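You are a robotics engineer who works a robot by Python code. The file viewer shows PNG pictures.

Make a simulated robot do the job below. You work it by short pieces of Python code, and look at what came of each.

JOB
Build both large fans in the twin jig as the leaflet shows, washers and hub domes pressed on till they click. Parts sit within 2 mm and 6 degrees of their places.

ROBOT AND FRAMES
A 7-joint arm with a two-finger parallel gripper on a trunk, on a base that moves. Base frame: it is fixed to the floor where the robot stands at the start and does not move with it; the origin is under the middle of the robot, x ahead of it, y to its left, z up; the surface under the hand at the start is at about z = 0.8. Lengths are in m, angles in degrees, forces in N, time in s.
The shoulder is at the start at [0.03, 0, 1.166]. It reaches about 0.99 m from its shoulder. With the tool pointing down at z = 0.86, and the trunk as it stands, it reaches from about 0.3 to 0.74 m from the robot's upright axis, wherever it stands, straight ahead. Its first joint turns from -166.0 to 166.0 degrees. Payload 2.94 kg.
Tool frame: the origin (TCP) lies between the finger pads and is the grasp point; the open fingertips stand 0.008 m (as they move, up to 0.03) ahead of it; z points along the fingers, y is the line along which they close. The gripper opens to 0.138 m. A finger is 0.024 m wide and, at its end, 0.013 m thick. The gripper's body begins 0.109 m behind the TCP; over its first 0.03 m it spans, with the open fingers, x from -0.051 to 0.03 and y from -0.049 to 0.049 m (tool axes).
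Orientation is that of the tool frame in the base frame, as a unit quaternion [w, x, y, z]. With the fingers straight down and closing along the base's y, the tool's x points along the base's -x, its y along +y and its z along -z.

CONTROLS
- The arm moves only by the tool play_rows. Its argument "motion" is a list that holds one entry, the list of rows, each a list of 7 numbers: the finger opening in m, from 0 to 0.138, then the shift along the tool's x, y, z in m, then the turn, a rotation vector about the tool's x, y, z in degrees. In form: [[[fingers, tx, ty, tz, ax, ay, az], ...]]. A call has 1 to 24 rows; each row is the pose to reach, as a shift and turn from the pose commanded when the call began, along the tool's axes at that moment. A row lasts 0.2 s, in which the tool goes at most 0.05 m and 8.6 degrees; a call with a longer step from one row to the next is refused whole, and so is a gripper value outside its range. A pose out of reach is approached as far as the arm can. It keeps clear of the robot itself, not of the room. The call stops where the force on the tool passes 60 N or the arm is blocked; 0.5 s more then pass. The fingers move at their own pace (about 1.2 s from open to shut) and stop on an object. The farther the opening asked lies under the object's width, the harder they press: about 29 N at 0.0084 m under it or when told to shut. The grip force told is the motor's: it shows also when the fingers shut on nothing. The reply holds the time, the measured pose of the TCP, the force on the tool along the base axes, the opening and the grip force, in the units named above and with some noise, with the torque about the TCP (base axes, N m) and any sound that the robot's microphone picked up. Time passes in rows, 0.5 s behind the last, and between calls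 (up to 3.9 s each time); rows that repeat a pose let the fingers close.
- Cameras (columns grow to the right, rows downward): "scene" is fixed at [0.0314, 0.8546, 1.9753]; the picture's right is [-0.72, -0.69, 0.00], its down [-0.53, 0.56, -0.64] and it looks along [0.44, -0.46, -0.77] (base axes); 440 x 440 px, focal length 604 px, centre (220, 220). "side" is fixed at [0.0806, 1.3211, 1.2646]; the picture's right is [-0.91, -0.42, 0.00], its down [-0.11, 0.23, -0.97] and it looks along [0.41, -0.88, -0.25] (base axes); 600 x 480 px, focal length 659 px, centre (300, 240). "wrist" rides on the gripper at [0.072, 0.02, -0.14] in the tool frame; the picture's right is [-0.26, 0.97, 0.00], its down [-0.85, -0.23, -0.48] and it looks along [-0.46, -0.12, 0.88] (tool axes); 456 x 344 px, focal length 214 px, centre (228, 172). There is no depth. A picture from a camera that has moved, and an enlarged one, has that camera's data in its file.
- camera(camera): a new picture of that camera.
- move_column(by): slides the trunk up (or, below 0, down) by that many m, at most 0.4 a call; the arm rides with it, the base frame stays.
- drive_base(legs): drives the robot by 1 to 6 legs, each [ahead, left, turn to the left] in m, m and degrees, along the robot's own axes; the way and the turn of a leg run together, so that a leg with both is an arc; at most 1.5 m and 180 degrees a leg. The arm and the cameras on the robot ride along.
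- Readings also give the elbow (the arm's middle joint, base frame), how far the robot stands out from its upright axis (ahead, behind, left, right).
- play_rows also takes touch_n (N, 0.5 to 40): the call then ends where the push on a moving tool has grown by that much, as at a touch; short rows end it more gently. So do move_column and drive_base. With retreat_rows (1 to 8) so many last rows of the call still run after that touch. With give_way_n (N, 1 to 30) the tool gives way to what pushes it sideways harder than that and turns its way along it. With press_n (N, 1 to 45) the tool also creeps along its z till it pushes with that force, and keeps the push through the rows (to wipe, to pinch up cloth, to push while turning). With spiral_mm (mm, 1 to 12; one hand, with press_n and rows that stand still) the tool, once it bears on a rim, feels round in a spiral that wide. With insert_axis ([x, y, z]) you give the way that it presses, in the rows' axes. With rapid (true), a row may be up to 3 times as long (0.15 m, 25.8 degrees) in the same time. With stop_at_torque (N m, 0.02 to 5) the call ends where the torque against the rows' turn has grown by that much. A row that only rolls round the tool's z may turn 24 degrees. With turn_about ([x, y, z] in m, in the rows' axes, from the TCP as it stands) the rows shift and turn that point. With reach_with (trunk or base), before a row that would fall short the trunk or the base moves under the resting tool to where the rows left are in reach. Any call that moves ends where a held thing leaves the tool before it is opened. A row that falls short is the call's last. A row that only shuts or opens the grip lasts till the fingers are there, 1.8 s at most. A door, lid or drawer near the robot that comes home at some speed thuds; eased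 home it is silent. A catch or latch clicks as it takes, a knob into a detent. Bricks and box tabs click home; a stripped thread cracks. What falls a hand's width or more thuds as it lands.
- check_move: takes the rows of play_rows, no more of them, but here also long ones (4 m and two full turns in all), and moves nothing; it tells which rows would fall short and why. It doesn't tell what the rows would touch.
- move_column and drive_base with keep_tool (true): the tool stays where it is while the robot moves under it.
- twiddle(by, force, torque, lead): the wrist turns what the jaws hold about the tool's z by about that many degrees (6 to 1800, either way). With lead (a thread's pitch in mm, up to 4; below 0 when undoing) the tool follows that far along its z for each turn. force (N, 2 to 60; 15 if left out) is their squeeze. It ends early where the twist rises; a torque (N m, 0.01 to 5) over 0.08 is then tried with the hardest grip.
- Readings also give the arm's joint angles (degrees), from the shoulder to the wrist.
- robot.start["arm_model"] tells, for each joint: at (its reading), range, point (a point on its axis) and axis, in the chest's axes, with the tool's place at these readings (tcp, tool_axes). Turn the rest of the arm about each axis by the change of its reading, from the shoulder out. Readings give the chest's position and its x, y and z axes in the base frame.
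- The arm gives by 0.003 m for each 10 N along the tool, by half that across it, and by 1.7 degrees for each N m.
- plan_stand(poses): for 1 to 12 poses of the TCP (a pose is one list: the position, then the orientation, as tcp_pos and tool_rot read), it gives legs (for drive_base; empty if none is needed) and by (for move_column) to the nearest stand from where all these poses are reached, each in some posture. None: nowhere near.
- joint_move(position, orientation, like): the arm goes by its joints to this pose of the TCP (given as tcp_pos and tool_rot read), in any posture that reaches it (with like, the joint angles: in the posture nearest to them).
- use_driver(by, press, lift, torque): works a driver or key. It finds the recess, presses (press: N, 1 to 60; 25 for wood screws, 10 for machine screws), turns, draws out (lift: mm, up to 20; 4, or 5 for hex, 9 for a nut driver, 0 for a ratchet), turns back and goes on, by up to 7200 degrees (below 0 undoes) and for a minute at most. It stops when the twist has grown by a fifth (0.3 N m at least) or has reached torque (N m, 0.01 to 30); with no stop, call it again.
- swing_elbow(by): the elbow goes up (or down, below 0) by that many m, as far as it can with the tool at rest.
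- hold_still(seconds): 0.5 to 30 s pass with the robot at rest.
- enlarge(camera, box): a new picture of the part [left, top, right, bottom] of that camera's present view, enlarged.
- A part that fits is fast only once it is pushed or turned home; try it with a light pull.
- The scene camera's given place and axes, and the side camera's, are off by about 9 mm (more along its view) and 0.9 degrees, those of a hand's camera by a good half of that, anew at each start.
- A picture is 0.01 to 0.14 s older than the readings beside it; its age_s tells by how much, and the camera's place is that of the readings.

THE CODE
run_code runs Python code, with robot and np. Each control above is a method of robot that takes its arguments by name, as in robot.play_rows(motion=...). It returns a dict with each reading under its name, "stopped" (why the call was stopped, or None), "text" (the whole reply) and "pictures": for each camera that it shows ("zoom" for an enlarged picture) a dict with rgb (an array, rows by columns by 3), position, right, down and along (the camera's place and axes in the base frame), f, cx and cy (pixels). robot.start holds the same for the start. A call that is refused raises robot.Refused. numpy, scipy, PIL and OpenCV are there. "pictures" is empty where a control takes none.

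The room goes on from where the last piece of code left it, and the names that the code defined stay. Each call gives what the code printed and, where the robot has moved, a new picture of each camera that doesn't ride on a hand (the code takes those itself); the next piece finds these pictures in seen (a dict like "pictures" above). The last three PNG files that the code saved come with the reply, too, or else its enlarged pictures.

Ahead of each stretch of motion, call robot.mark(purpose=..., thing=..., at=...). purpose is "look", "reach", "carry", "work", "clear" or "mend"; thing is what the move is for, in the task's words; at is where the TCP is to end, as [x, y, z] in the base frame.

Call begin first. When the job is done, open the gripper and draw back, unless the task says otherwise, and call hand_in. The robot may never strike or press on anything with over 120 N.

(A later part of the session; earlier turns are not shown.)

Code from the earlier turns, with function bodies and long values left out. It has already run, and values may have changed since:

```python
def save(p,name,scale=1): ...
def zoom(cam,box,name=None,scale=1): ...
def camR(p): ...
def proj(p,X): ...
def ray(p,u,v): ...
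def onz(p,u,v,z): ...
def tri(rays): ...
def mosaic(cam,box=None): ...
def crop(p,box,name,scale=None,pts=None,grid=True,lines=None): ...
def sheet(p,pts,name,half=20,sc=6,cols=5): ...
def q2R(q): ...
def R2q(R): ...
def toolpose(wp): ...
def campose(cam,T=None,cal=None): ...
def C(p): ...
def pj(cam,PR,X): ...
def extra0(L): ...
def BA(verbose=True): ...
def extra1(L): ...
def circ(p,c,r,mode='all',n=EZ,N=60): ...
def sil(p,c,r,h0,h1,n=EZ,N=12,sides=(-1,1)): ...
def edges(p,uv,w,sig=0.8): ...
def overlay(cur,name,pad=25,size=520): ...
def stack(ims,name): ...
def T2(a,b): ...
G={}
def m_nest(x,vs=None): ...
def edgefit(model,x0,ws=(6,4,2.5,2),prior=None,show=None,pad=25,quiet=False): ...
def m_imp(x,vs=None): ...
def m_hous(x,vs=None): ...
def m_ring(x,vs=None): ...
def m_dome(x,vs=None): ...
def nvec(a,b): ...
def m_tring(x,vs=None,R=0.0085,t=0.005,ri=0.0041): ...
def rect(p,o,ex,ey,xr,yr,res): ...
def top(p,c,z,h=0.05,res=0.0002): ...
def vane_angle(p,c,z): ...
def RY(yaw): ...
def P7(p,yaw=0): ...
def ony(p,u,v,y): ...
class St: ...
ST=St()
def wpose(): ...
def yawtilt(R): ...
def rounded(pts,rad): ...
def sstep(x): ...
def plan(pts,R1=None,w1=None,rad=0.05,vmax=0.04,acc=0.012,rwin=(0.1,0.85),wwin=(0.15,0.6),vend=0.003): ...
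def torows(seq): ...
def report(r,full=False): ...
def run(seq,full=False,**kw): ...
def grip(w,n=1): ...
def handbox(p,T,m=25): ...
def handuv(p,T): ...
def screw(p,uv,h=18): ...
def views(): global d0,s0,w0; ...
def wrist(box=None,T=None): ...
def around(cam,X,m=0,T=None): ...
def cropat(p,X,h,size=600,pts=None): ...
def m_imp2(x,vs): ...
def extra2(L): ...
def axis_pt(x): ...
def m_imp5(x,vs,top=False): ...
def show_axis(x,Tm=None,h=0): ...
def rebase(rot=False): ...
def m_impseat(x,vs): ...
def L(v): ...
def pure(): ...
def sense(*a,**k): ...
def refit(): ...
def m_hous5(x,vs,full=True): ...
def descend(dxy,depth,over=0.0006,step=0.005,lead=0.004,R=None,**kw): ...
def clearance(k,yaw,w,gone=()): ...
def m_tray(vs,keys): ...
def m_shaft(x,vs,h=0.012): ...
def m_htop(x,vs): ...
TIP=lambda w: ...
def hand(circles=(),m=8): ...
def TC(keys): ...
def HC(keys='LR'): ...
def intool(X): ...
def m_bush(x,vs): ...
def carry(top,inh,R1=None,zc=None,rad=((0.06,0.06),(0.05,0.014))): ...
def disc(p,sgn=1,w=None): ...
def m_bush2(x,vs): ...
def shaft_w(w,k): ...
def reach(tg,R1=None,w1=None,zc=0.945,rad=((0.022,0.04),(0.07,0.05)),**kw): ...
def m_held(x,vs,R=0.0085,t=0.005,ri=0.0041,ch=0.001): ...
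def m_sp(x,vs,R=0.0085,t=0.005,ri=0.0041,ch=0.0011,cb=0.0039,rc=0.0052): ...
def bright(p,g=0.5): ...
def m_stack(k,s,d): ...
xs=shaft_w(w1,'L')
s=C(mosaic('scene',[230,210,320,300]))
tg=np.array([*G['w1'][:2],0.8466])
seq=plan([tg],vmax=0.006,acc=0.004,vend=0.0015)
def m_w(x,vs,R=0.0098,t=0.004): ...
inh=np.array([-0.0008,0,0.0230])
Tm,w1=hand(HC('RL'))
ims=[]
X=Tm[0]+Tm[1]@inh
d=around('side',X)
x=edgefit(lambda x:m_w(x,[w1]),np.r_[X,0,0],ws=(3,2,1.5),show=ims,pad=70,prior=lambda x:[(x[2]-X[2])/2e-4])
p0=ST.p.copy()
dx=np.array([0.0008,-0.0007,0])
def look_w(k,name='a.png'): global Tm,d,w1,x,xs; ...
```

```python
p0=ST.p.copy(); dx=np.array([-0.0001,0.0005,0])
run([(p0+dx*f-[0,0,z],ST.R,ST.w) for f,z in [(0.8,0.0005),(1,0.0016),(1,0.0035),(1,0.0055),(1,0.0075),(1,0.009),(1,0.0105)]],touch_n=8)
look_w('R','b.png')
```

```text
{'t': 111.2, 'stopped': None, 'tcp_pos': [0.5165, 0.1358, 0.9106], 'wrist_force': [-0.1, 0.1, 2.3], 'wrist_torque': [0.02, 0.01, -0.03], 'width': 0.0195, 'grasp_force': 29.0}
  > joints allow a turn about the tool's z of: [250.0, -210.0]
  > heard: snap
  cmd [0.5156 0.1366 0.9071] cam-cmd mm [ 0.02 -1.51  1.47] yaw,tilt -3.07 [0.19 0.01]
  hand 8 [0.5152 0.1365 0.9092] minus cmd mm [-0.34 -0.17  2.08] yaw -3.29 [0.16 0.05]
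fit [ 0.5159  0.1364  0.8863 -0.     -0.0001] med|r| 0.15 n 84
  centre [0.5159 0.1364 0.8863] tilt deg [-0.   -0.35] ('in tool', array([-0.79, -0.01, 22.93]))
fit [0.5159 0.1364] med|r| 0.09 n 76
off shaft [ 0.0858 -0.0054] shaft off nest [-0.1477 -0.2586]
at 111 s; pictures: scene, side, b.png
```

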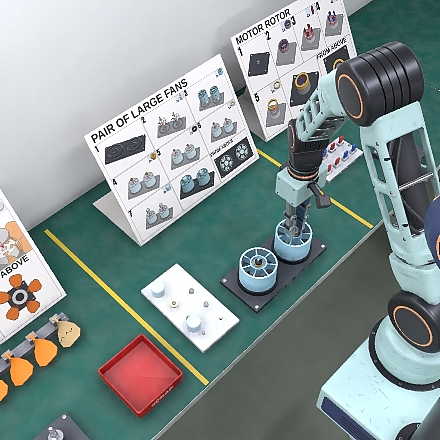

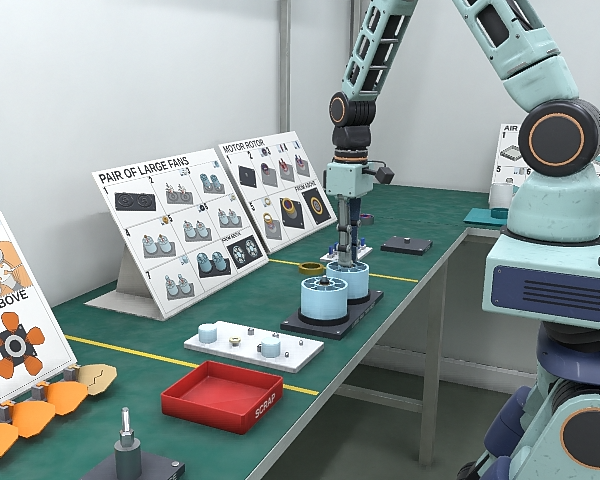

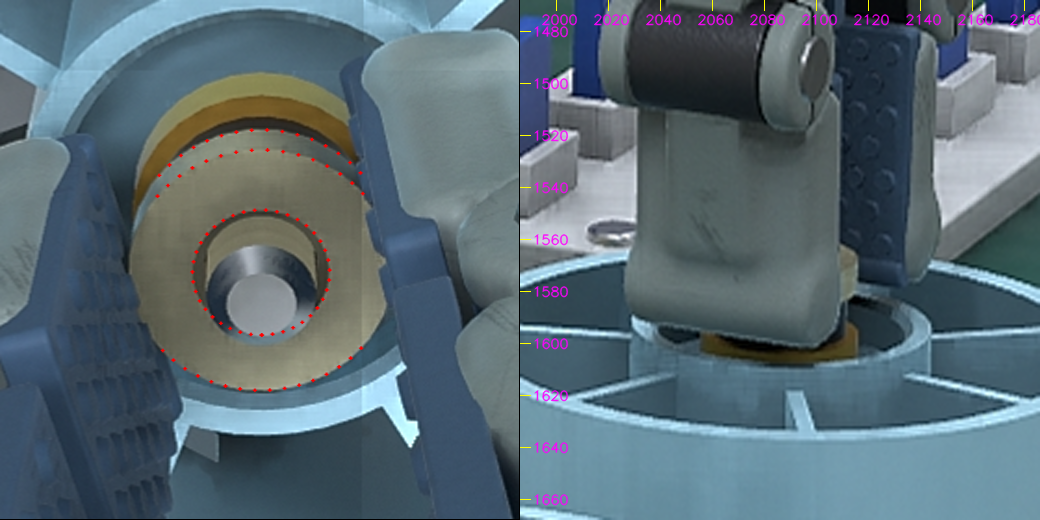

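```python
robot.mark(purpose='work',thing='washer of the right fan',at=L(Tm[0]))
def tipuv(w,k):
    c=edgefit(lambda x:[(w,circ(w,[*x,0.8919],0.0025))],G['S'+k][:2],ws=(5,3,2),quiet=True); return proj(w,[*c,0.8919])[0]
uv0=tipuv(w1,'R'); zs=Tm[0][2]
p0=ST.p.copy()
run([(p0+[0,0.0002,z],ST.R,ST.w) for z in (-0.0013,-0.0025,-0.0005,0.002,0.0036)])
Tm,w1=hand(HC('RL')); print('lift',Tm[0][2]-zs,'shaft tip in wrist picture',uv0,tipuv(w1,'R'),'if left behind',proj(w1,[*xs,0.8919]))
X=Tm[0]+Tm[1]@inh; d=around('side',X); stack([np.hstack([cropat(w1,X,130,500),cropat(d,X,100,500)])],'c.png')
```

```text
{'t': 112.4, 'stopped': None, 'tcp_pos': [0.5153, 0.1377, 0.9129], 'wrist_force': [-0.3, -0.6, -0.6], 'wrist_torque': [0.0, -0.03, -0.03], 'width': 0.0195, 'grasp_force': 29.0}
  > joints allow a turn about the tool's z of: [250.0, -210.0]
  cmd [0.5156 0.1368 0.9107] cam-cmd mm [-0.34 -1.21 -0.38] yaw,tilt -3.14 [0.08 0.06]
  hand 8 [0.5147 0.1375 0.9112] minus cmd mm [-0.88  0.62  0.5 ] yaw -3.45 [0.22 0.14]
lift 0.002018927356843725 shaft tip in wrist picture [1381.9186  951.2778] [1382.129  950.952] if left behind [[1376.4994  950.5969]]
at 112 s; pictures: scene, side, c.png
```

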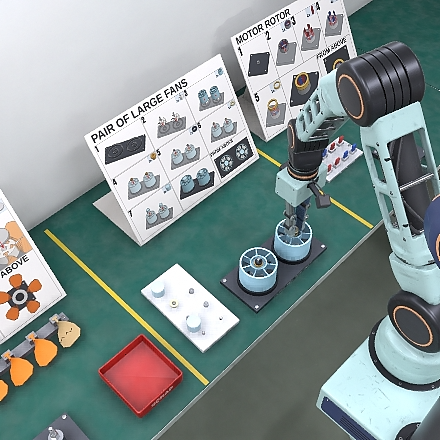

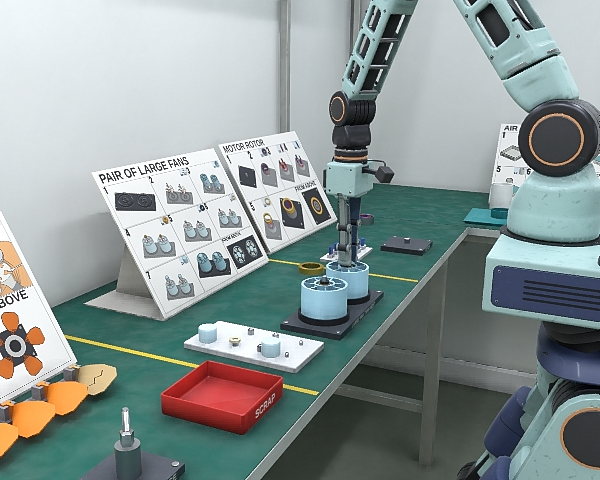

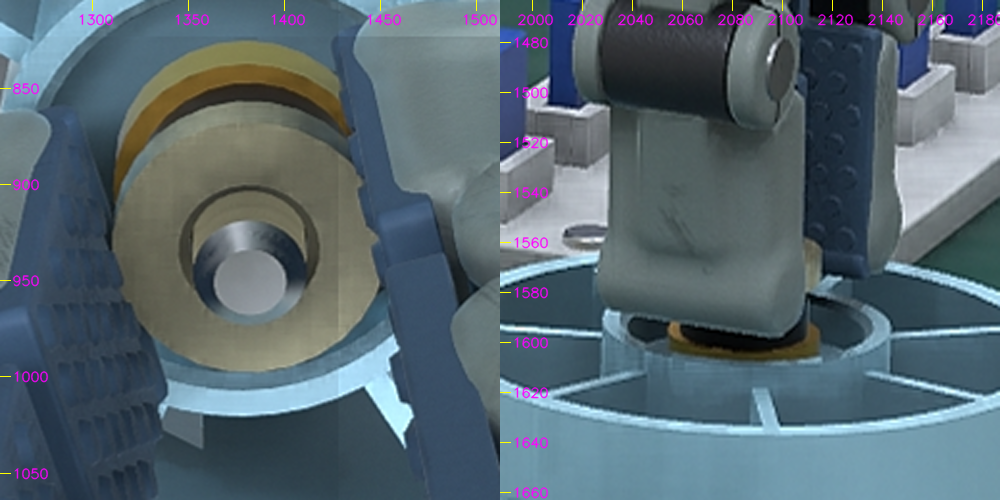

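```python
p1=ST.p+[0.0003,-0.0002,-0.0024]
robot.mark(purpose='clear',thing='washer of the right fan',at=L(p1))
run([(p1,ST.R,0.0),(p1,ST.R,0.032)])
tg=np.array([*G['w2'][:2],G['w2'][2]+0.030+0.007])
robot.mark(purpose='reach',thing='washer for the left fan',at=L([*G['w2'][:2],0.847]))
reach(tg)
DC=lambda ks:[(G[k][:3],0.0149) for k in ks]
Tm,w1=hand(TC(['w2'])+DC(['d1','d2'])); print('washer top in tool',intool(G['w2'][:3]))
s=C(mosaic('scene',[230,210,320,300])); d=C(mosaic('side',[285,240,385,320]))
m_stack('L',s,d)
stack([np.hstack([cropat(w1,G['w2'][:3],150,520,circ(w1,G['w2'][:3],0.0098)),cropat(s,G['SR'],120,520),cropat(d,(G['SL']+G['SR'])/2,150,520)])],'a.png')
```

```text
{'t': 113.1, 'stopped': None, 'tcp_pos': [0.516, 0.1381, 0.9099], 'wrist_force': [0.4, -0.2, -0.2], 'wrist_torque': [0.01, -0.03, -0.01], 'width': 0.0323, 'grasp_force': 0.1}
  > joints allow a turn about the tool's z of: [250.0, -210.0]
  cmd [0.5159 0.1366 0.9083] cam-cmd mm [-0.55  1.14  0.31] yaw,tilt -2.98 [ 0.07 -0.  ]
{'t': 116.7, 'stopped': None, 'tcp_pos': [0.5968, 0.4399, 0.8608], 'wrist_force': [-0.5, 0.8, 0.0], 'wrist_torque': [0.0, 0.02, 0.0], 'width': 0.0323, 'grasp_force': 0.0}
  > joints allow a turn about the tool's z of: [200.0, -240.0]
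  cmd [0.5977 0.4405 0.861 ] cam-cmd mm [-0.64 -0.92 -0.36] yaw,tilt -3.13 [0.16 0.11]
  hand 8 [0.5969 0.4403 0.8603] minus cmd mm [-0.89 -0.21 -0.68] yaw -3.29 [0.11 0.04]
washer top in tool [-0.95  0.28 36.32]
fit [0.5152 0.2572 0.8122] med|r| 0.04 n 282
fit [0.5157 0.2569] med|r| 0.19 n 64
L housing off [-0.2021  0.4464] shaft off [0.2802 0.1742]
at 117 s; pictures: scene, side, a.png
```

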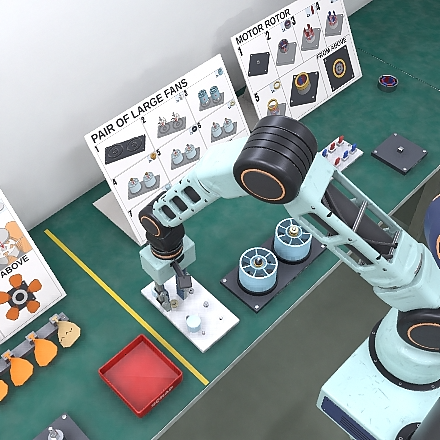

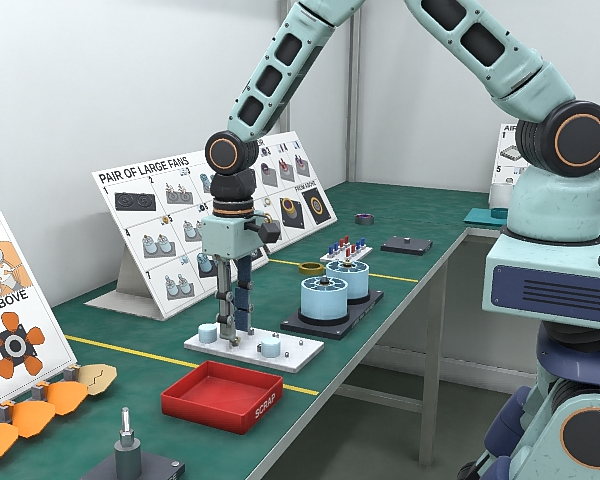

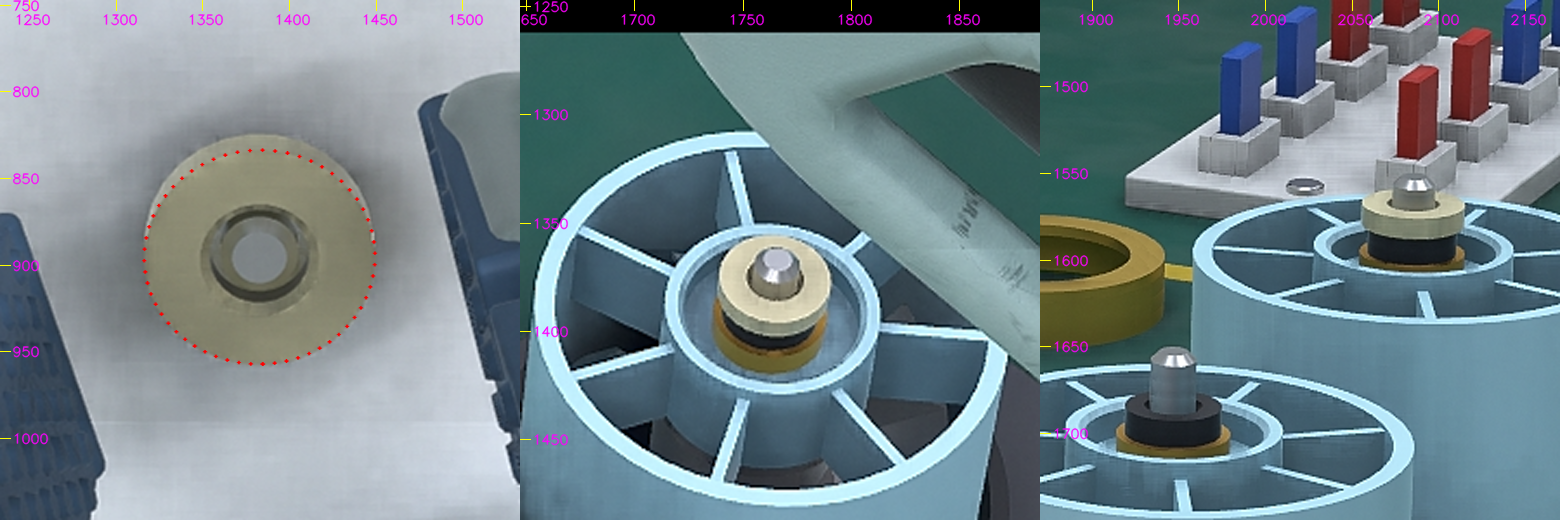

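```python
m_stack('R',s,d)
ST.p[0]-=0.0005
tg=np.array([*G['w2'][:2],0.8466])+[0,0.0003,0]
seq=plan([tg],vmax=0.006,acc=0.004,vend=0.0015); seq.append((tg,ST.R,0.0))
run(seq)
Tm,w1=hand(DC(['d1','d2'])); ims=[]
x=edgefit(lambda x:m_w(x,[w1]),np.r_[G['w2'][:3],0,0],ws=(4,2,1.5),show=ims,pad=50,prior=lambda x:[(x[2]-G['w2'][2])/2e-4]); show_axis(x,Tm)
inh=(x[:3]-Tm[0])@Tm[1]
assert 0.018<ST.r['width']<0.0205 and np.abs(x[3:]).max()<4e-4
robot.mark(purpose='carry',thing='washer for the left fan',at=L([*G['SL'][:2],0.92]))
carry(G['SL']+[0,0,0.004+0.002],inh,zc=0.947)
Tm,w1=hand(HC('RL'))
X=Tm[0]+Tm[1]@inh; d=around('side',X)
x=edgefit(lambda x:m_w(x,[w1]),np.r_[X,0,0],ws=(3,2,1.5),show=ims,pad=70,prior=lambda x:[(x[2]-X[2])/2e-4]); show_axis(x,Tm); print('off shaft',(x[:3]-G['SL'])*1e3)
stack([np.hstack(ims+[cropat(d,X,100,520)])],'c.png')
```

```text
fit [0.5158 0.1367 0.8122] med|r| 0.08 n 253
fit [0.5159 0.137 ] med|r| 0.22 n 53
R housing off [-0.237   0.0296] shaft off [-0.0738  0.306 ]
{'t': 118.5, 'stopped': None, 'tcp_pos': [0.5987, 0.4406, 0.8477], 'wrist_force': [0.5, 0.7, 0.0], 'wrist_torque': [0.02, -0.01, 0.01], 'width': 0.0196, 'grasp_force': 28.9}
  > joints allow a turn about the tool's z of: [200.0, -240.0]
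  cmd [0.5977 0.4408 0.8466] cam-cmd mm [-0.79 -0.05  0.94] yaw,tilt -3.11 [0.07 0.05]
  hand 8 [0.5981 0.4407 0.8476] minus cmd mm [ 0.36 -0.18  1.05] yaw -3.27 [0.09 0.07]
fit [ 0.5979  0.4406  0.824  -0.     -0.0002] med|r| 0.10 n 88
  centre [0.5979 0.4406 0.824 ] tilt deg [-0.11 -0.95] ('in tool', array([ 0.13, -0.05, 23.64]))
{'t': 121.6, 'stopped': None, 'tcp_pos': [0.5173, 0.2567, 0.9222], 'wrist_force': [-0.4, -0.5, 0.6], 'wrist_torque': [-0.04, 0.01, 0.01], 'width': 0.0196, 'grasp_force': 29.1}
  > joints allow a turn about the tool's z of: [230.0, -230.0]
  cmd [0.5159 0.257  0.9216] cam-cmd mm [1.25 0.19 0.16] yaw,tilt -2.99 [0.11 0.13]
  hand 8 [0.5169 0.257  0.9222] minus cmd mm [ 1.03 -0.    0.59] yaw -3.11 [0.21 0.04]
fit [ 0.5167  0.2569  0.8985 -0.     -0.0001] med|r| 0.11 n 80
  centre [0.5167 0.2569 0.8985] tilt deg [-0.05 -0.76] ('in tool', array([ 0.14, -0.04, 23.61]))
off shaft [ 0.9296 -0.0034  6.6182]
at 122 s; pictures: scene, side, c.png
```

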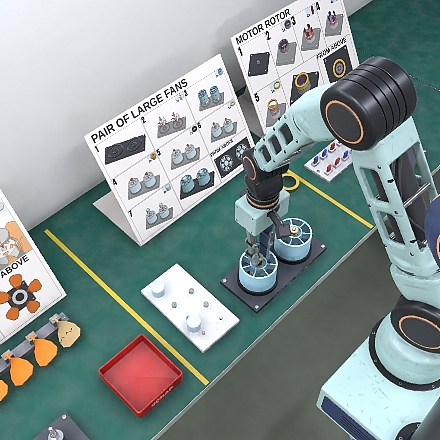

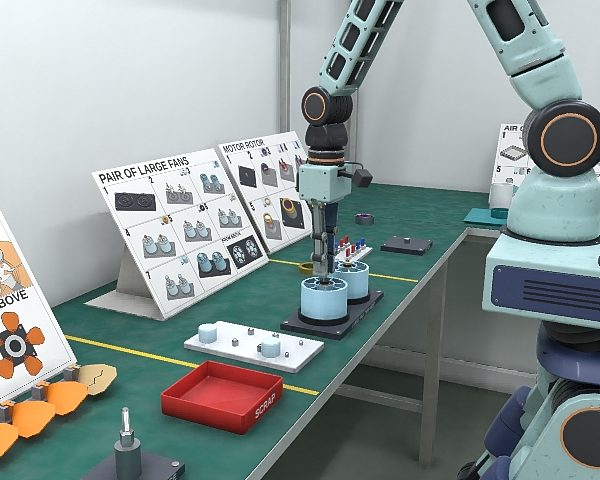

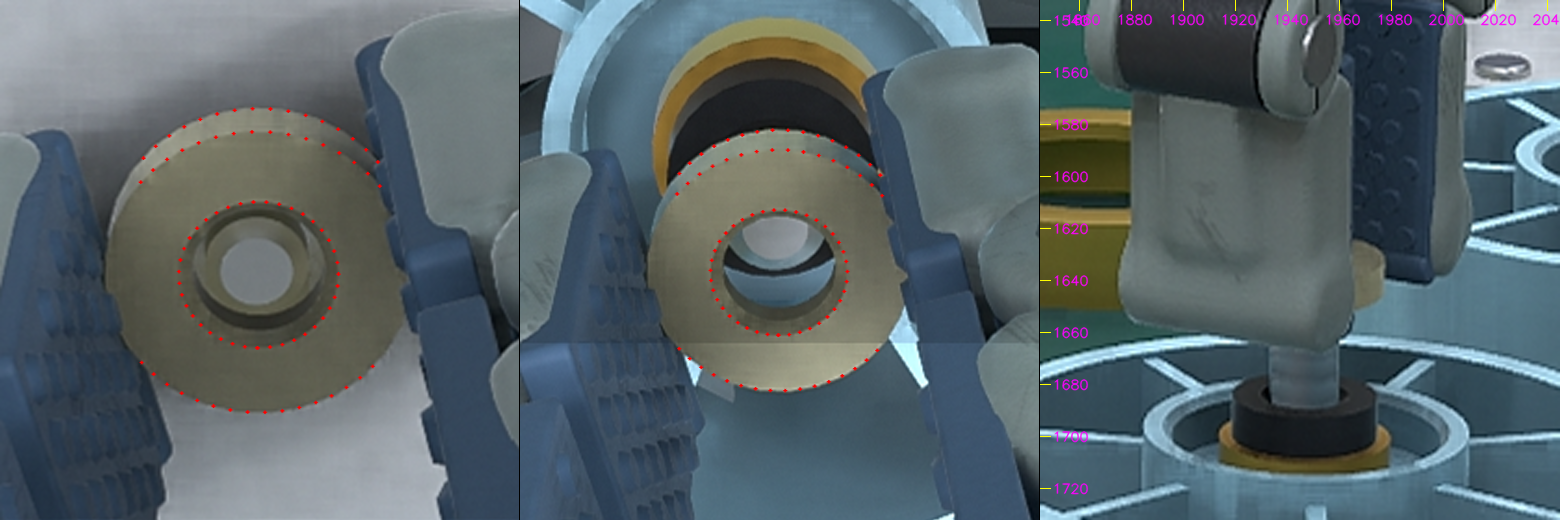

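```python
robot.mark(purpose='work',thing='washer of the left fan',at=L([*G['SL'][:2],0.9096]))
p0=ST.p.copy(); dx=np.array([-0.00075,0.0,0]); D=p0[2]-0.9076
run([(p0+dx*f-[0,0,z],ST.R,ST.w) for f,z in [(0.7,0.0008),(1,0.0024),(1,0.0045),(1,0.007),(0.8,0.0095),(0.6,D-0.0028),(0.5,D-0.0013),(0.5,D)]],touch_n=8)
look_w('L','b.png')
```

```text
{'t': 123.5, 'stopped': None, 'tcp_pos': [0.5154, 0.2577, 0.9108], 'wrist_force': [0.4, 0.1, 4.3], 'wrist_torque': [-0.03, 0.04, 0.01], 'width': 0.0196, 'grasp_force': 28.6}
  > joints allow a turn about the tool's z of: [230.0, -230.0]
  > heard: snap
  cmd [0.5155 0.257  0.9076] cam-cmd mm [-0.08  0.33  1.7 ] yaw,tilt -3.01 [-0.02  0.19]
  hand 8 [0.5155 0.2572 0.9101] minus cmd mm [0.02 0.25 2.47] yaw -3.16 [0.07 0.19]
fit [ 0.5153  0.2571  0.8865 -0.     -0.0001] med|r| 0.14 n 85
  centre [0.5153 0.2571 0.8865] tilt deg [-0.27 -0.78] ('in tool', array([ 0.14, -0.04, 23.56]))
fit [0.5153 0.2571] med|r| 0.10 n 86
off shaft [-0.0044 -0.0373] shaft off nest [-0.1164  0.3926]
at 124 s; pictures: scene, side, b.png
```

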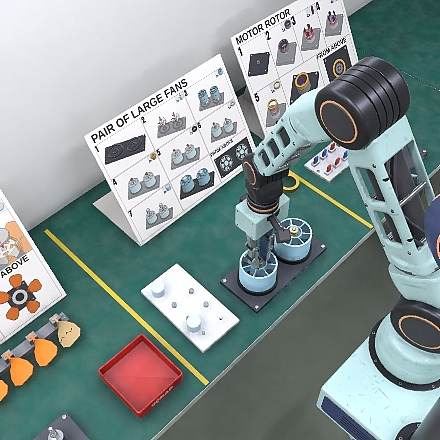

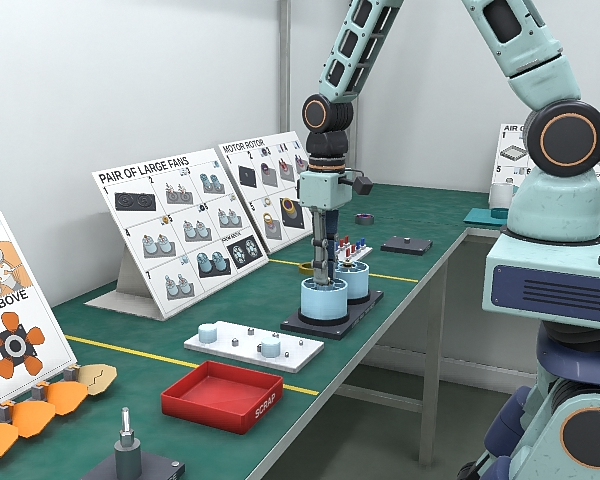

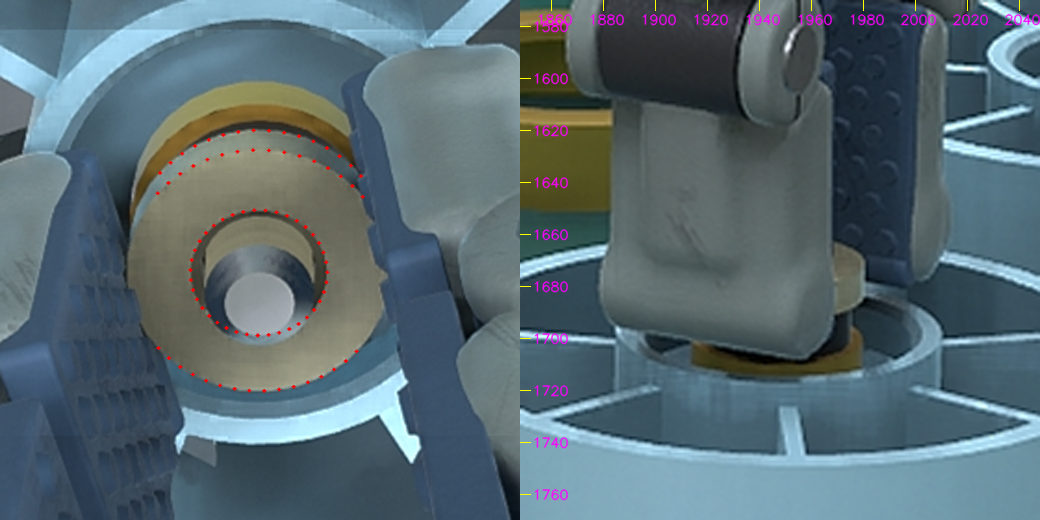

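```python
uv0=tipuv(w1,'L'); zs=Tm[0][2]
p0=ST.p.copy()
run([(p0+[0,-0.0001,z],ST.R,ST.w) for z in (-0.0011,-0.002,0.0,0.0022,0.0038)])
Tm,w1=hand(HC('RL')); print('lift',Tm[0][2]-zs,'shaft tip in wrist picture',uv0,tipuv(w1,'L'),'(a slip would show as 3 px per mm)')
X=Tm[0]+Tm[1]@inh; d=around('side',X); stack([np.hstack([cropat(w1,X,130,500),cropat(d,X,100,500)])],'c.png')
```

```text
{'t': 124.7, 'stopped': None, 'tcp_pos': [0.5163, 0.2563, 0.9121], 'wrist_force': [0.1, -0.5, 0.1], 'wrist_torque': [-0.04, 0.01, -0.02], 'width': 0.0196, 'grasp_force': 29.5}
  > joints allow a turn about the tool's z of: [230.0, -230.0]
  cmd [0.5155 0.2569 0.9114] cam-cmd mm [0.29 0.56 0.01] yaw,tilt -2.92 [0.13 0.18]
  hand 8 [0.5156 0.2569 0.912 ] minus cmd mm [0.13 0.07 0.61] yaw -3.13 [0.16 0.15]
lift 0.0019356152979499441 shaft tip in wrist picture [1380.0232  943.0706] [1379.8785  943.1213] (a slip would show as 3 px per mm)
at 125 s; pictures: scene, side, c.png
```

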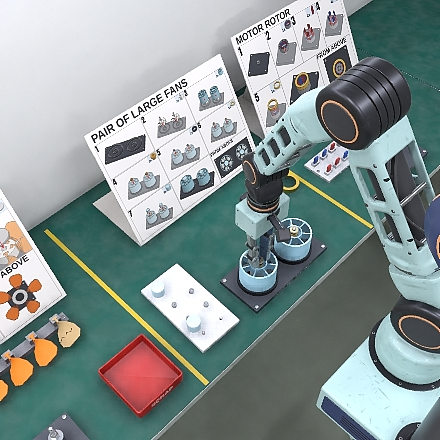

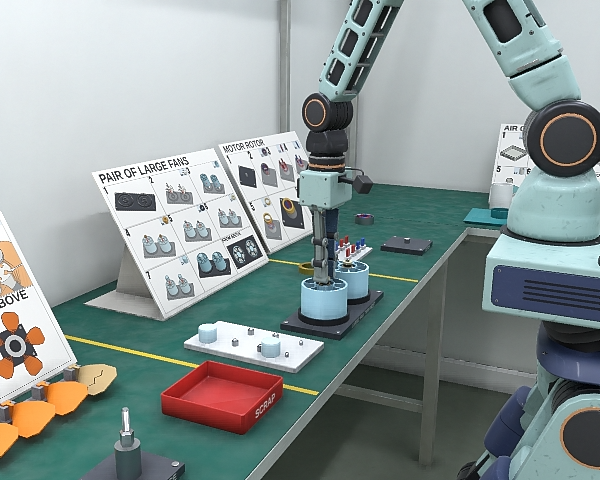

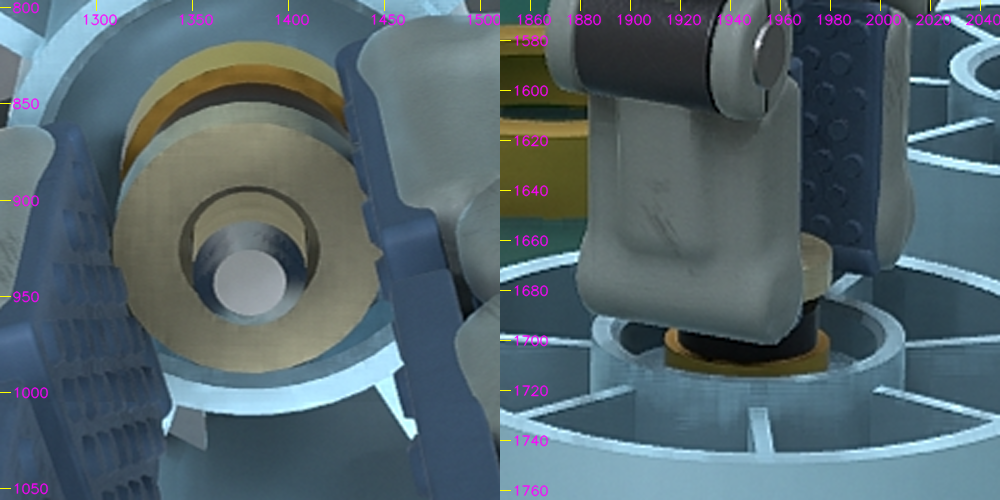

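```python
p1=ST.p+[0.0001,-0.0001,-0.0023]
robot.mark(purpose='clear',thing='washer of the left fan',at=L(p1))
run([(p1,ST.R,0.0),(p1,ST.R,0.045)])
ST.p[2]+=0.0005
tg=np.array([*G['d1'][:2],G['d1'][2]+0.030+0.007])
robot.mark(purpose='reach',thing='hub dome for the right fan',at=L([*G['d1'][:2],0.851]))
reach(tg)
Tm,w1=hand(DC(['d1'])); print('dome top in tool',intool(G['d1'][:3]))
s=C(mosaic('scene',[230,210,320,300])); d=C(mosaic('side',[285,240,385,320]))
for k in 'LR':
    m_stack(k,s,d)
    G['W'+k]=edgefit(lambda x:[(p,circ(p,x,0.0098,(-130,130))) for p in (s,d)]+[(p,circ(p,x-[0,0,0.004],0.0098,'front')) for p in (s,d)],[*G['S'+k][:2],0.886],ws=(3,2))
stack([np.hstack([cropat(w1,G['d1'][:3],200,520,circ(w1,G['d1'][:3],0.0149)),cropat(s,(G['SL']+G['SR'])/2,240,520),cropat(d,(G['SL']+G['SR'])/2,150,520)])],'a.png')
```

```text
{'t': 125.7, 'stopped': None, 'tcp_pos': [0.516, 0.2565, 0.9107], 'wrist_force': [0.3, -0.8, 0.3], 'wrist_torque': [-0.03, 0.02, 0.0], 'width': 0.0444, 'grasp_force': 0.1}
  > joints allow a turn about the tool's z of: [230.0, -230.0]
  cmd [0.5156 0.2568 0.9091] cam-cmd mm [1.44 0.14 0.74] yaw,tilt -3.1 [0.04 0.22]
{'t': 128.8, 'stopped': None, 'tcp_pos': [0.6499, 0.441, 0.8741], 'wrist_force': [0.3, 0.7, -0.2], 'wrist_torque': [-0.02, -0.02, 0.03], 'width': 0.0444, 'grasp_force': 0.1}
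  > joints allow a turn about the tool's z of: [190.0, -230.0]
  cmd [0.6497 0.4419 0.8725] cam-cmd mm [ 1.07 -0.76  0.51] yaw,tilt -3.24 [0.18 0.09]
  hand 8 [0.6507 0.4413 0.8736] minus cmd mm [ 1.01 -0.59  1.1 ] yaw -3.21 [0.17 0.06]
dome top in tool [ 0.94  0.58 38.11]
fit [0.5152 0.2572 0.8122] med|r| 0.01 n 279
fit [0.5157 0.2569] med|r| 0.13 n 49
L housing off [-0.2094  0.4564] shaft off [0.202  0.1545]
fit [0.5156 0.2569 0.8866] med|r| 0.06 n 130
fit [0.5158 0.1367 0.8122] med|r| 0.05 n 255
fit [0.5161 0.1373] med|r| 0.73 n 62
R housing off [-0.2399  0.0226] shaft off [0.1184 0.6451]
fit [0.516  0.137  0.8865] med|r| 0.11 n 126
at 129 s; pictures: scene, side, a.png
```

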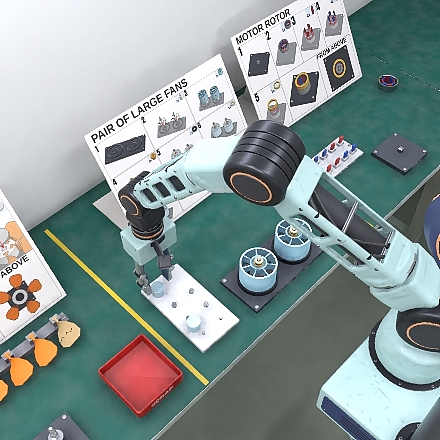

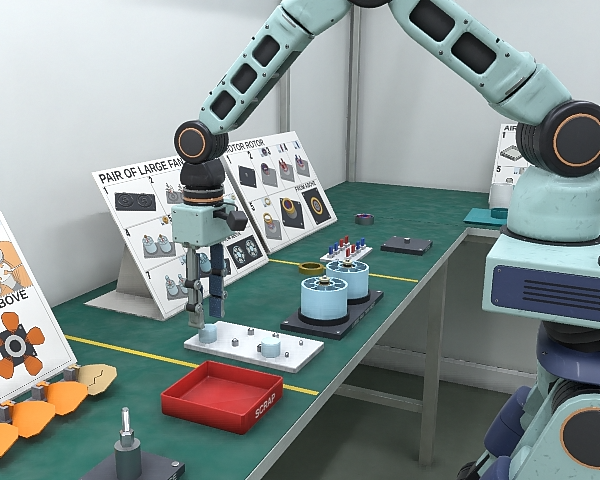

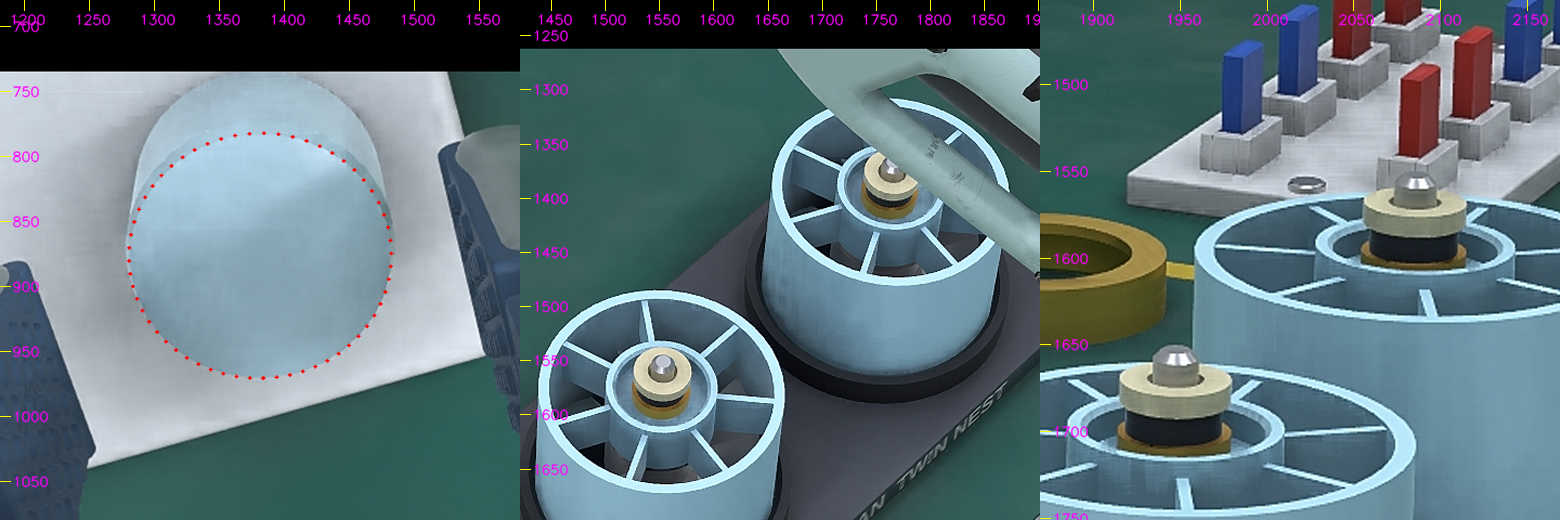

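```python
tg=np.array([*G['d1'][:2],0.8512])+[-0.0003,0.0003,0]
seq=plan([tg],vmax=0.008,acc=0.004,vend=0.0015); seq.append((tg,ST.R,0.018))
run(seq)
Tm,w1=hand(DC(['d2'])); ims=[]
def m_d(x,vs,seat=False):
    c,n=axis_pt(x); out=[]
    for p in vs:
        if p['cam']=='wrist':
            out+=[(p,circ(p,c,0.0149,(-55,55),n)),(p,circ(p,c,0.0149,(125,235),n))]
            if not seat: out+=[(p,circ(p,c-n*0.0228,0.0154,(-50,50),n))]
        else:
            out+=[(p,X) for X in sil(p,c,0.0154,-0.016,-0.003,n,sides=(1,))]
            if not seat and p['cam']=='side': out+=[(p,circ(p,c-n*0.0232,0.0153,(-80,80),n))]
            if p['cam']=='side': out+=[(p,circ(p,c,0.0149,(40,130),n))]
    return out
X=G['d1'][:3]; d=around('side',X)
x=edgefit(lambda x:m_d(x,[w1,d]),np.r_[X,0,0],ws=(4,2,1.5),show=ims,pad=50); show_axis(x,Tm)
inh=(x[:3]-Tm[0])@Tm[1]
assert 0.028<ST.r['width']<0.032 and np.abs(x[3:]).max()<5e-4
robot.mark(purpose='carry',thing='hub dome for the right fan',at=L([*G['HR'][:2],0.911]))
carry(np.r_[G['HR'][:2],0.8895+0.0234],inh,zc=0.953)
Tm,w1=hand(HC('RL'))
def look_d(k,name='a.png',seat=False,new=True):
    global x,Tm,w1,d,s
    if new: Tm,w1=hand(HC('RL'))
    X=Tm[0]+Tm[1]@inh; d=around('side',X); im=[]
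    x=edgefit(lambda x:m_d(x,[w1,d],seat),np.r_[X,0,0],ws=(3,2,1.5),show=im,pad=70,prior=(lambda x:[x[3]/5e-5,x[4]/5e-5]) if seat else None); show_axis(x,Tm)
    b=x[:3]-nvec(*x[3:]*100)*0.0234; print('bottom off cup',(b[:2]-G['H'+k][:2])*1e3,'top off',(x[:2]-G['H'+k][:2])*1e3,'bottom z',b[2])
    stack(im,name)
stack(ims,'b.png'); look_d('R','c.png',new=False)
```

```text
{'t': 130.8, 'stopped': None, 'tcp_pos': [0.6502, 0.4419, 0.8513], 'wrist_force': [-0.6, -0.2, 0.8], 'wrist_torque': [-0.01, -0.03, 0.04], 'width': 0.0297, 'grasp_force': 29.0}
  > joints allow a turn about the tool's z of: [190.0, -230.0]
  cmd [0.6494 0.4422 0.8512] cam-cmd mm [-0.41 -0.26  0.74] yaw,tilt -3.11 [0.07 0.07]
  hand 8 [0.6496 0.4416 0.8519] minus cmd mm [ 0.19 -0.6   0.67] yaw -3.19 [ 0.18 -0.  ]
fit [ 0.6493  0.4416  0.8361  0.0001 -0.0001] med|r| 0.49 n 94
  centre [0.6493 0.4416 0.8361] tilt deg [ 0.38 -0.33] ('in tool', array([ 0.21, -0.  , 15.76]))
{'t': 134.9, 'stopped': None, 'tcp_pos': [0.5156, 0.1363, 0.9288], 'wrist_force': [-0.6, -0.4, 0.3], 'wrist_torque': [-0.04, 0.01, 0.0], 'width': 0.0297, 'grasp_force': 28.4}
  > joints allow a turn about the tool's z of: [250.0, -210.0]
  cmd [0.516  0.1367 0.9287] cam-cmd mm [-0.58 -1.04  0.97] yaw,tilt -3.19 [0.08 0.07]
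  hand 8 [0.515  0.1362 0.9289] minus cmd mm [-0.96 -0.48  0.21] yaw -3.19 [0.18 0.07]
fit [0.5149 0.1362 0.9127 0.0001 0.    ] med|r| 0.26 n 95
  centre [0.5149 0.1362 0.9127] tilt deg [0.41 0.25] ('in tool', array([ 0.04, -0.01, 16.15]))
bottom off cup [-1.0108 -0.6234] top off [-0.8419 -0.5194] bottom z 0.8893215424100717
at 135 s; pictures: scene, side, b.png, c.png
```

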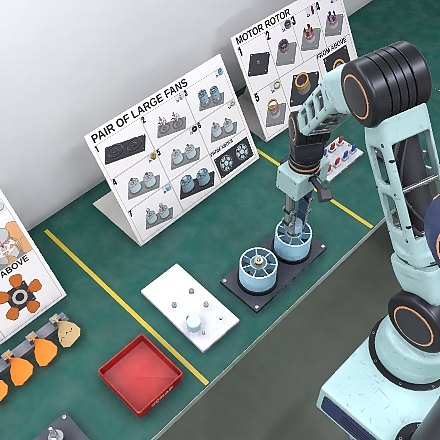

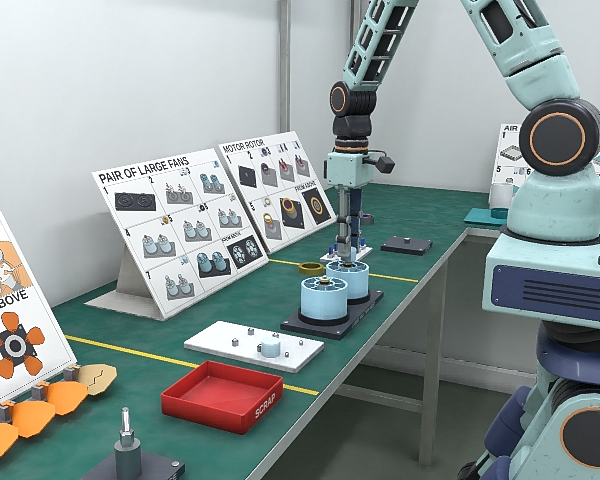

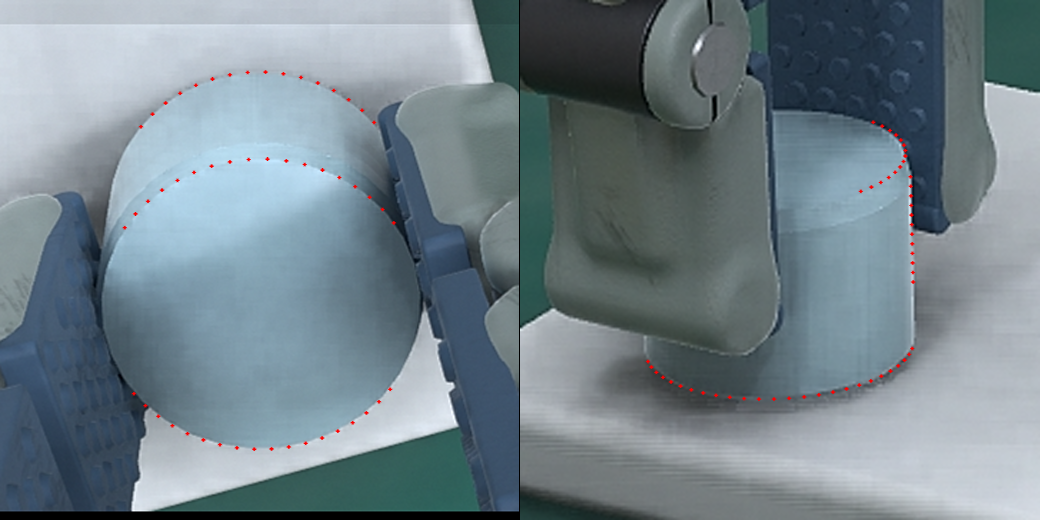

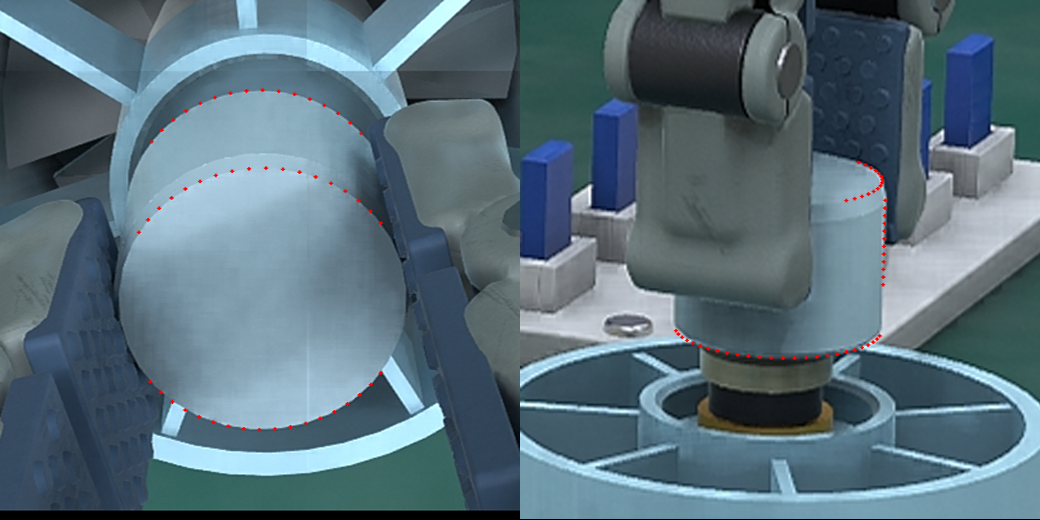

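```python
inh=(x[:3]-Tm[0])@Tm[1]
robot.mark(purpose='work',thing='hub dome of the right fan',at=L([*G['HR'][:2],0.9115]))
p0=ST.p.copy(); dx=np.array([0.0007,0.0005,0]); D=0.8893-0.872+0.002
run([(p0+dx*f-[0,0,z],ST.R,ST.w) for f,z in [(0.5,0.0012),(1,0.004),(1,0.0075),(1,0.0105),(1,0.013),(1,0.0155),(1,D-0.0016),(1,D)]],touch_n=9)
look_d('R','a.png',seat=True)
```

```text
{'t': 136.8, 'stopped': None, 'tcp_pos': [0.517, 0.1354, 0.9128], 'wrist_force': [0.3, -0.1, 4.5], 'wrist_torque': [0.07, 0.06, 0.02], 'width': 0.0297, 'grasp_force': 28.2}
  > joints allow a turn about the tool's z of: [250.0, -210.0]
  > heard: snap
  cmd [0.5167 0.1372 0.9094] cam-cmd mm [-0.37 -1.58  2.87] yaw,tilt -3.08 [ 0.01 -0.14]
  hand 8 [0.516  0.1365 0.9115] minus cmd mm [-0.66 -0.66  2.09] yaw -3.13 [ 0.09 -0.12]
fit [ 0.5158  0.1365  0.8955  0.0001 -0.    ] med|r| 0.24 n 60
  centre [0.5158 0.1365 0.8955] tilt deg [ 0.67 -0.03] ('in tool', array([ 0.18, -0.02, 15.93]))
bottom off cup [-0.2288 -0.1407] top off [ 0.0444 -0.1511] bottom z 0.8721242205729499
at 137 s; pictures: scene, side, a.png
```

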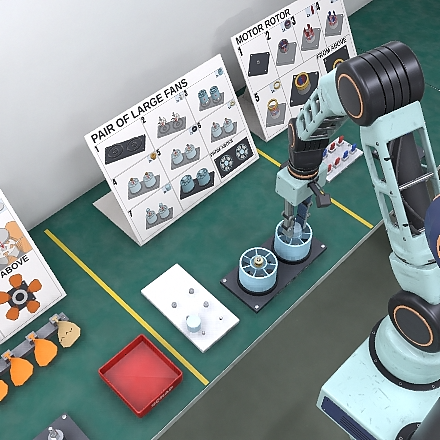

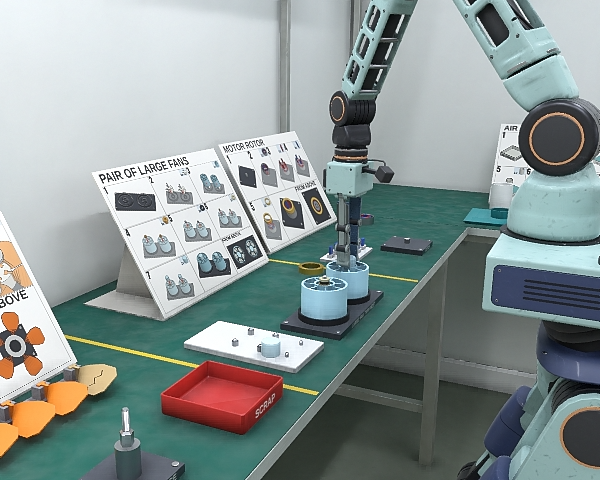

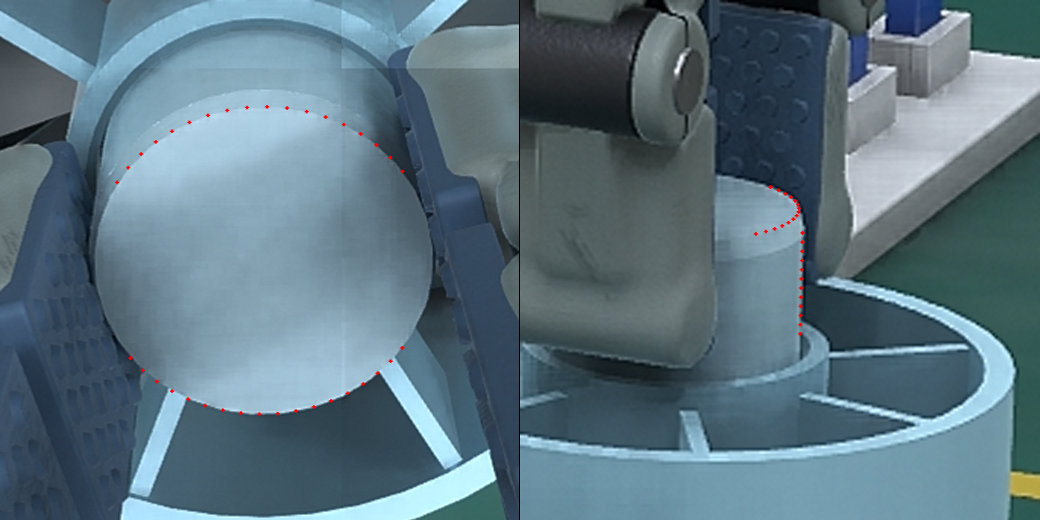

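```python
zs=Tm[0][2]; p0=ST.p.copy()
run([(p0+[0,0,z],ST.R,ST.w) for z in (-0.0011,-0.002,0.0,0.002,0.0035)])
Tm,w1=hand(HC('L')); print('lift',Tm[0][2]-zs)
X=G['HR']+[0,0,0.06]; d=around('side',X); s=around('scene',X); ims=[]
xh=edgefit(lambda x:m_htop(x,[s,d]),G['HR']+[0,0,0.0008],ws=(5,3,2),show=ims); print('housing rose',(xh-G['HR'])*1e3); stack(ims,'b.png')
```

```text
{'t': 138.1, 'stopped': None, 'tcp_pos': [0.5172, 0.1372, 0.9132], 'wrist_force': [1.0, 0.0, -0.5], 'wrist_torque': [-0.08, -0.02, 0.02], 'width': 0.0297, 'grasp_force': 28.2}
  > joints allow a turn about the tool's z of: [250.0, -210.0]
  cmd [0.5167 0.1372 0.9129] cam-cmd mm [-0.91  1.46 -0.24] yaw,tilt -3.18 [0.26 0.08]
  hand 8 [0.5164 0.1379 0.9132] minus cmd mm [-0.32  0.74  0.39] yaw -3.15 [0.14 0.13]
lift 0.001792379438623981
fit [0.516  0.138  0.8137] med|r| 0.25 n 251
housing rose [0.1858 1.2666 1.443 ]
at 138 s; pictures: scene, side, b.png
```

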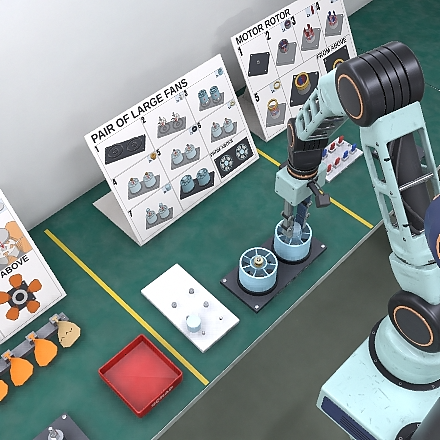

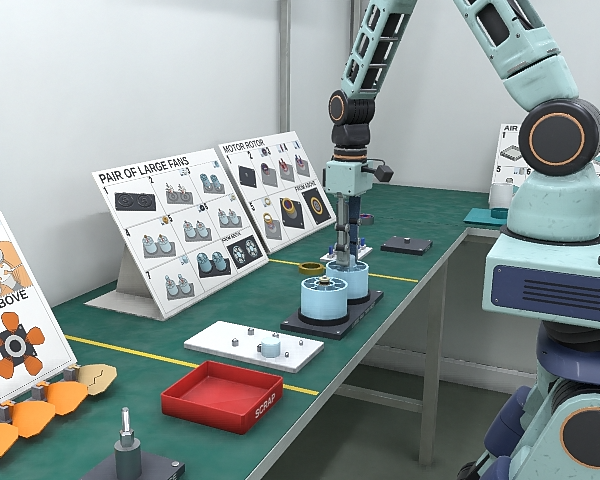

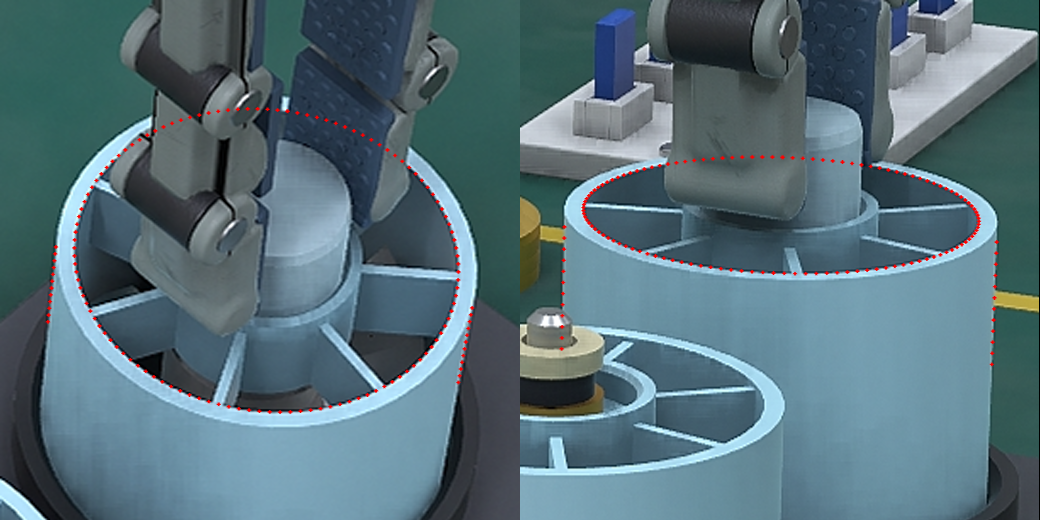

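```python
p1=ST.p+[0.0,-0.0010,-0.0023]
robot.mark(purpose='clear',thing='hub dome of the right fan',at=L(p1))
run([(ST.p+[0,-0.0008,-0.001],ST.R,ST.w),(p1,ST.R,ST.w),(p1,ST.R,0.045)])
tg=np.array([*G['d2'][:2],G['d2'][2]+0.030+0.007])
robot.mark(purpose='reach',thing='hub dome for the left fan',at=L([*G['d2'][:2],0.851]))
reach(tg,RY(-8),zc=0.95)
Tm,w1=hand(DC(['d2'])); print('dome top in tool',intool(G['d2'][:3]))
s=C(mosaic('scene',[230,210,320,300])); d=C(mosaic('side',[285,240,385,320]))
m_stack('L',s,d); G['HR']=edgefit(lambda x:m_htop(x,[s,d]),G['HR'],ws=(4,3,2)); print((G['HR'][:2]-G['nR'][:2])*1e3)
stack([np.hstack([cropat(w1,G['d2'][:3],200,520,circ(w1,G['d2'][:3],0.0149)),cropat(s,(G['SL']+G['SR'])/2,240,520),cropat(d,(G['SL']+G['SR'])/2,150,520)])],'a.png')
```

```text
{'t': 139.0, 'stopped': None, 'tcp_pos': [0.517, 0.1374, 0.9122], 'wrist_force': [0.0, 0.3, 0.5], 'wrist_torque': [0.01, -0.02, 0.0], 'width': 0.0454, 'grasp_force': 0.0}
  > joints allow a turn about the tool's z of: [250.0, -210.0]
  cmd [0.5167 0.1362 0.9106] cam-cmd mm [-0.18 -0.71  1.25] yaw,tilt -3.09 [ 0.14 -0.05]
{'t': 142.7, 'stopped': None, 'tcp_pos': [0.5296, 0.4432, 0.8729], 'wrist_force': [0.1, -0.3, -0.8], 'wrist_torque': [0.01, -0.02, -0.01], 'width': 0.0454, 'grasp_force': 0.1}
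  > joints allow a turn about the tool's z of: [200.0, -260.0]
  cmd [0.5291 0.4454 0.8725] cam-cmd mm [ 1.15 -1.14  0.04] yaw,tilt -7.84 [ 0.15 -0.02]
  hand 8 [0.5289 0.4444 0.8729] minus cmd mm [-0.18 -0.93  0.42] yaw -7.98 [ 0.19 -0.05]
dome top in tool [-0.18  0.93 37.42]
fit [0.5152 0.2572 0.8122] med|r| 0.03 n 280
fit [0.5157 0.2569] med|r| 0.14 n 44
L housing off [-0.2097  0.4567] shaft off [0.2149 0.2089]
fit [0.5161 0.1364 0.8122] med|r| 0.02 n 266
[ 0.0899 -0.2603]
at 143 s; pictures: scene, side, a.png
```

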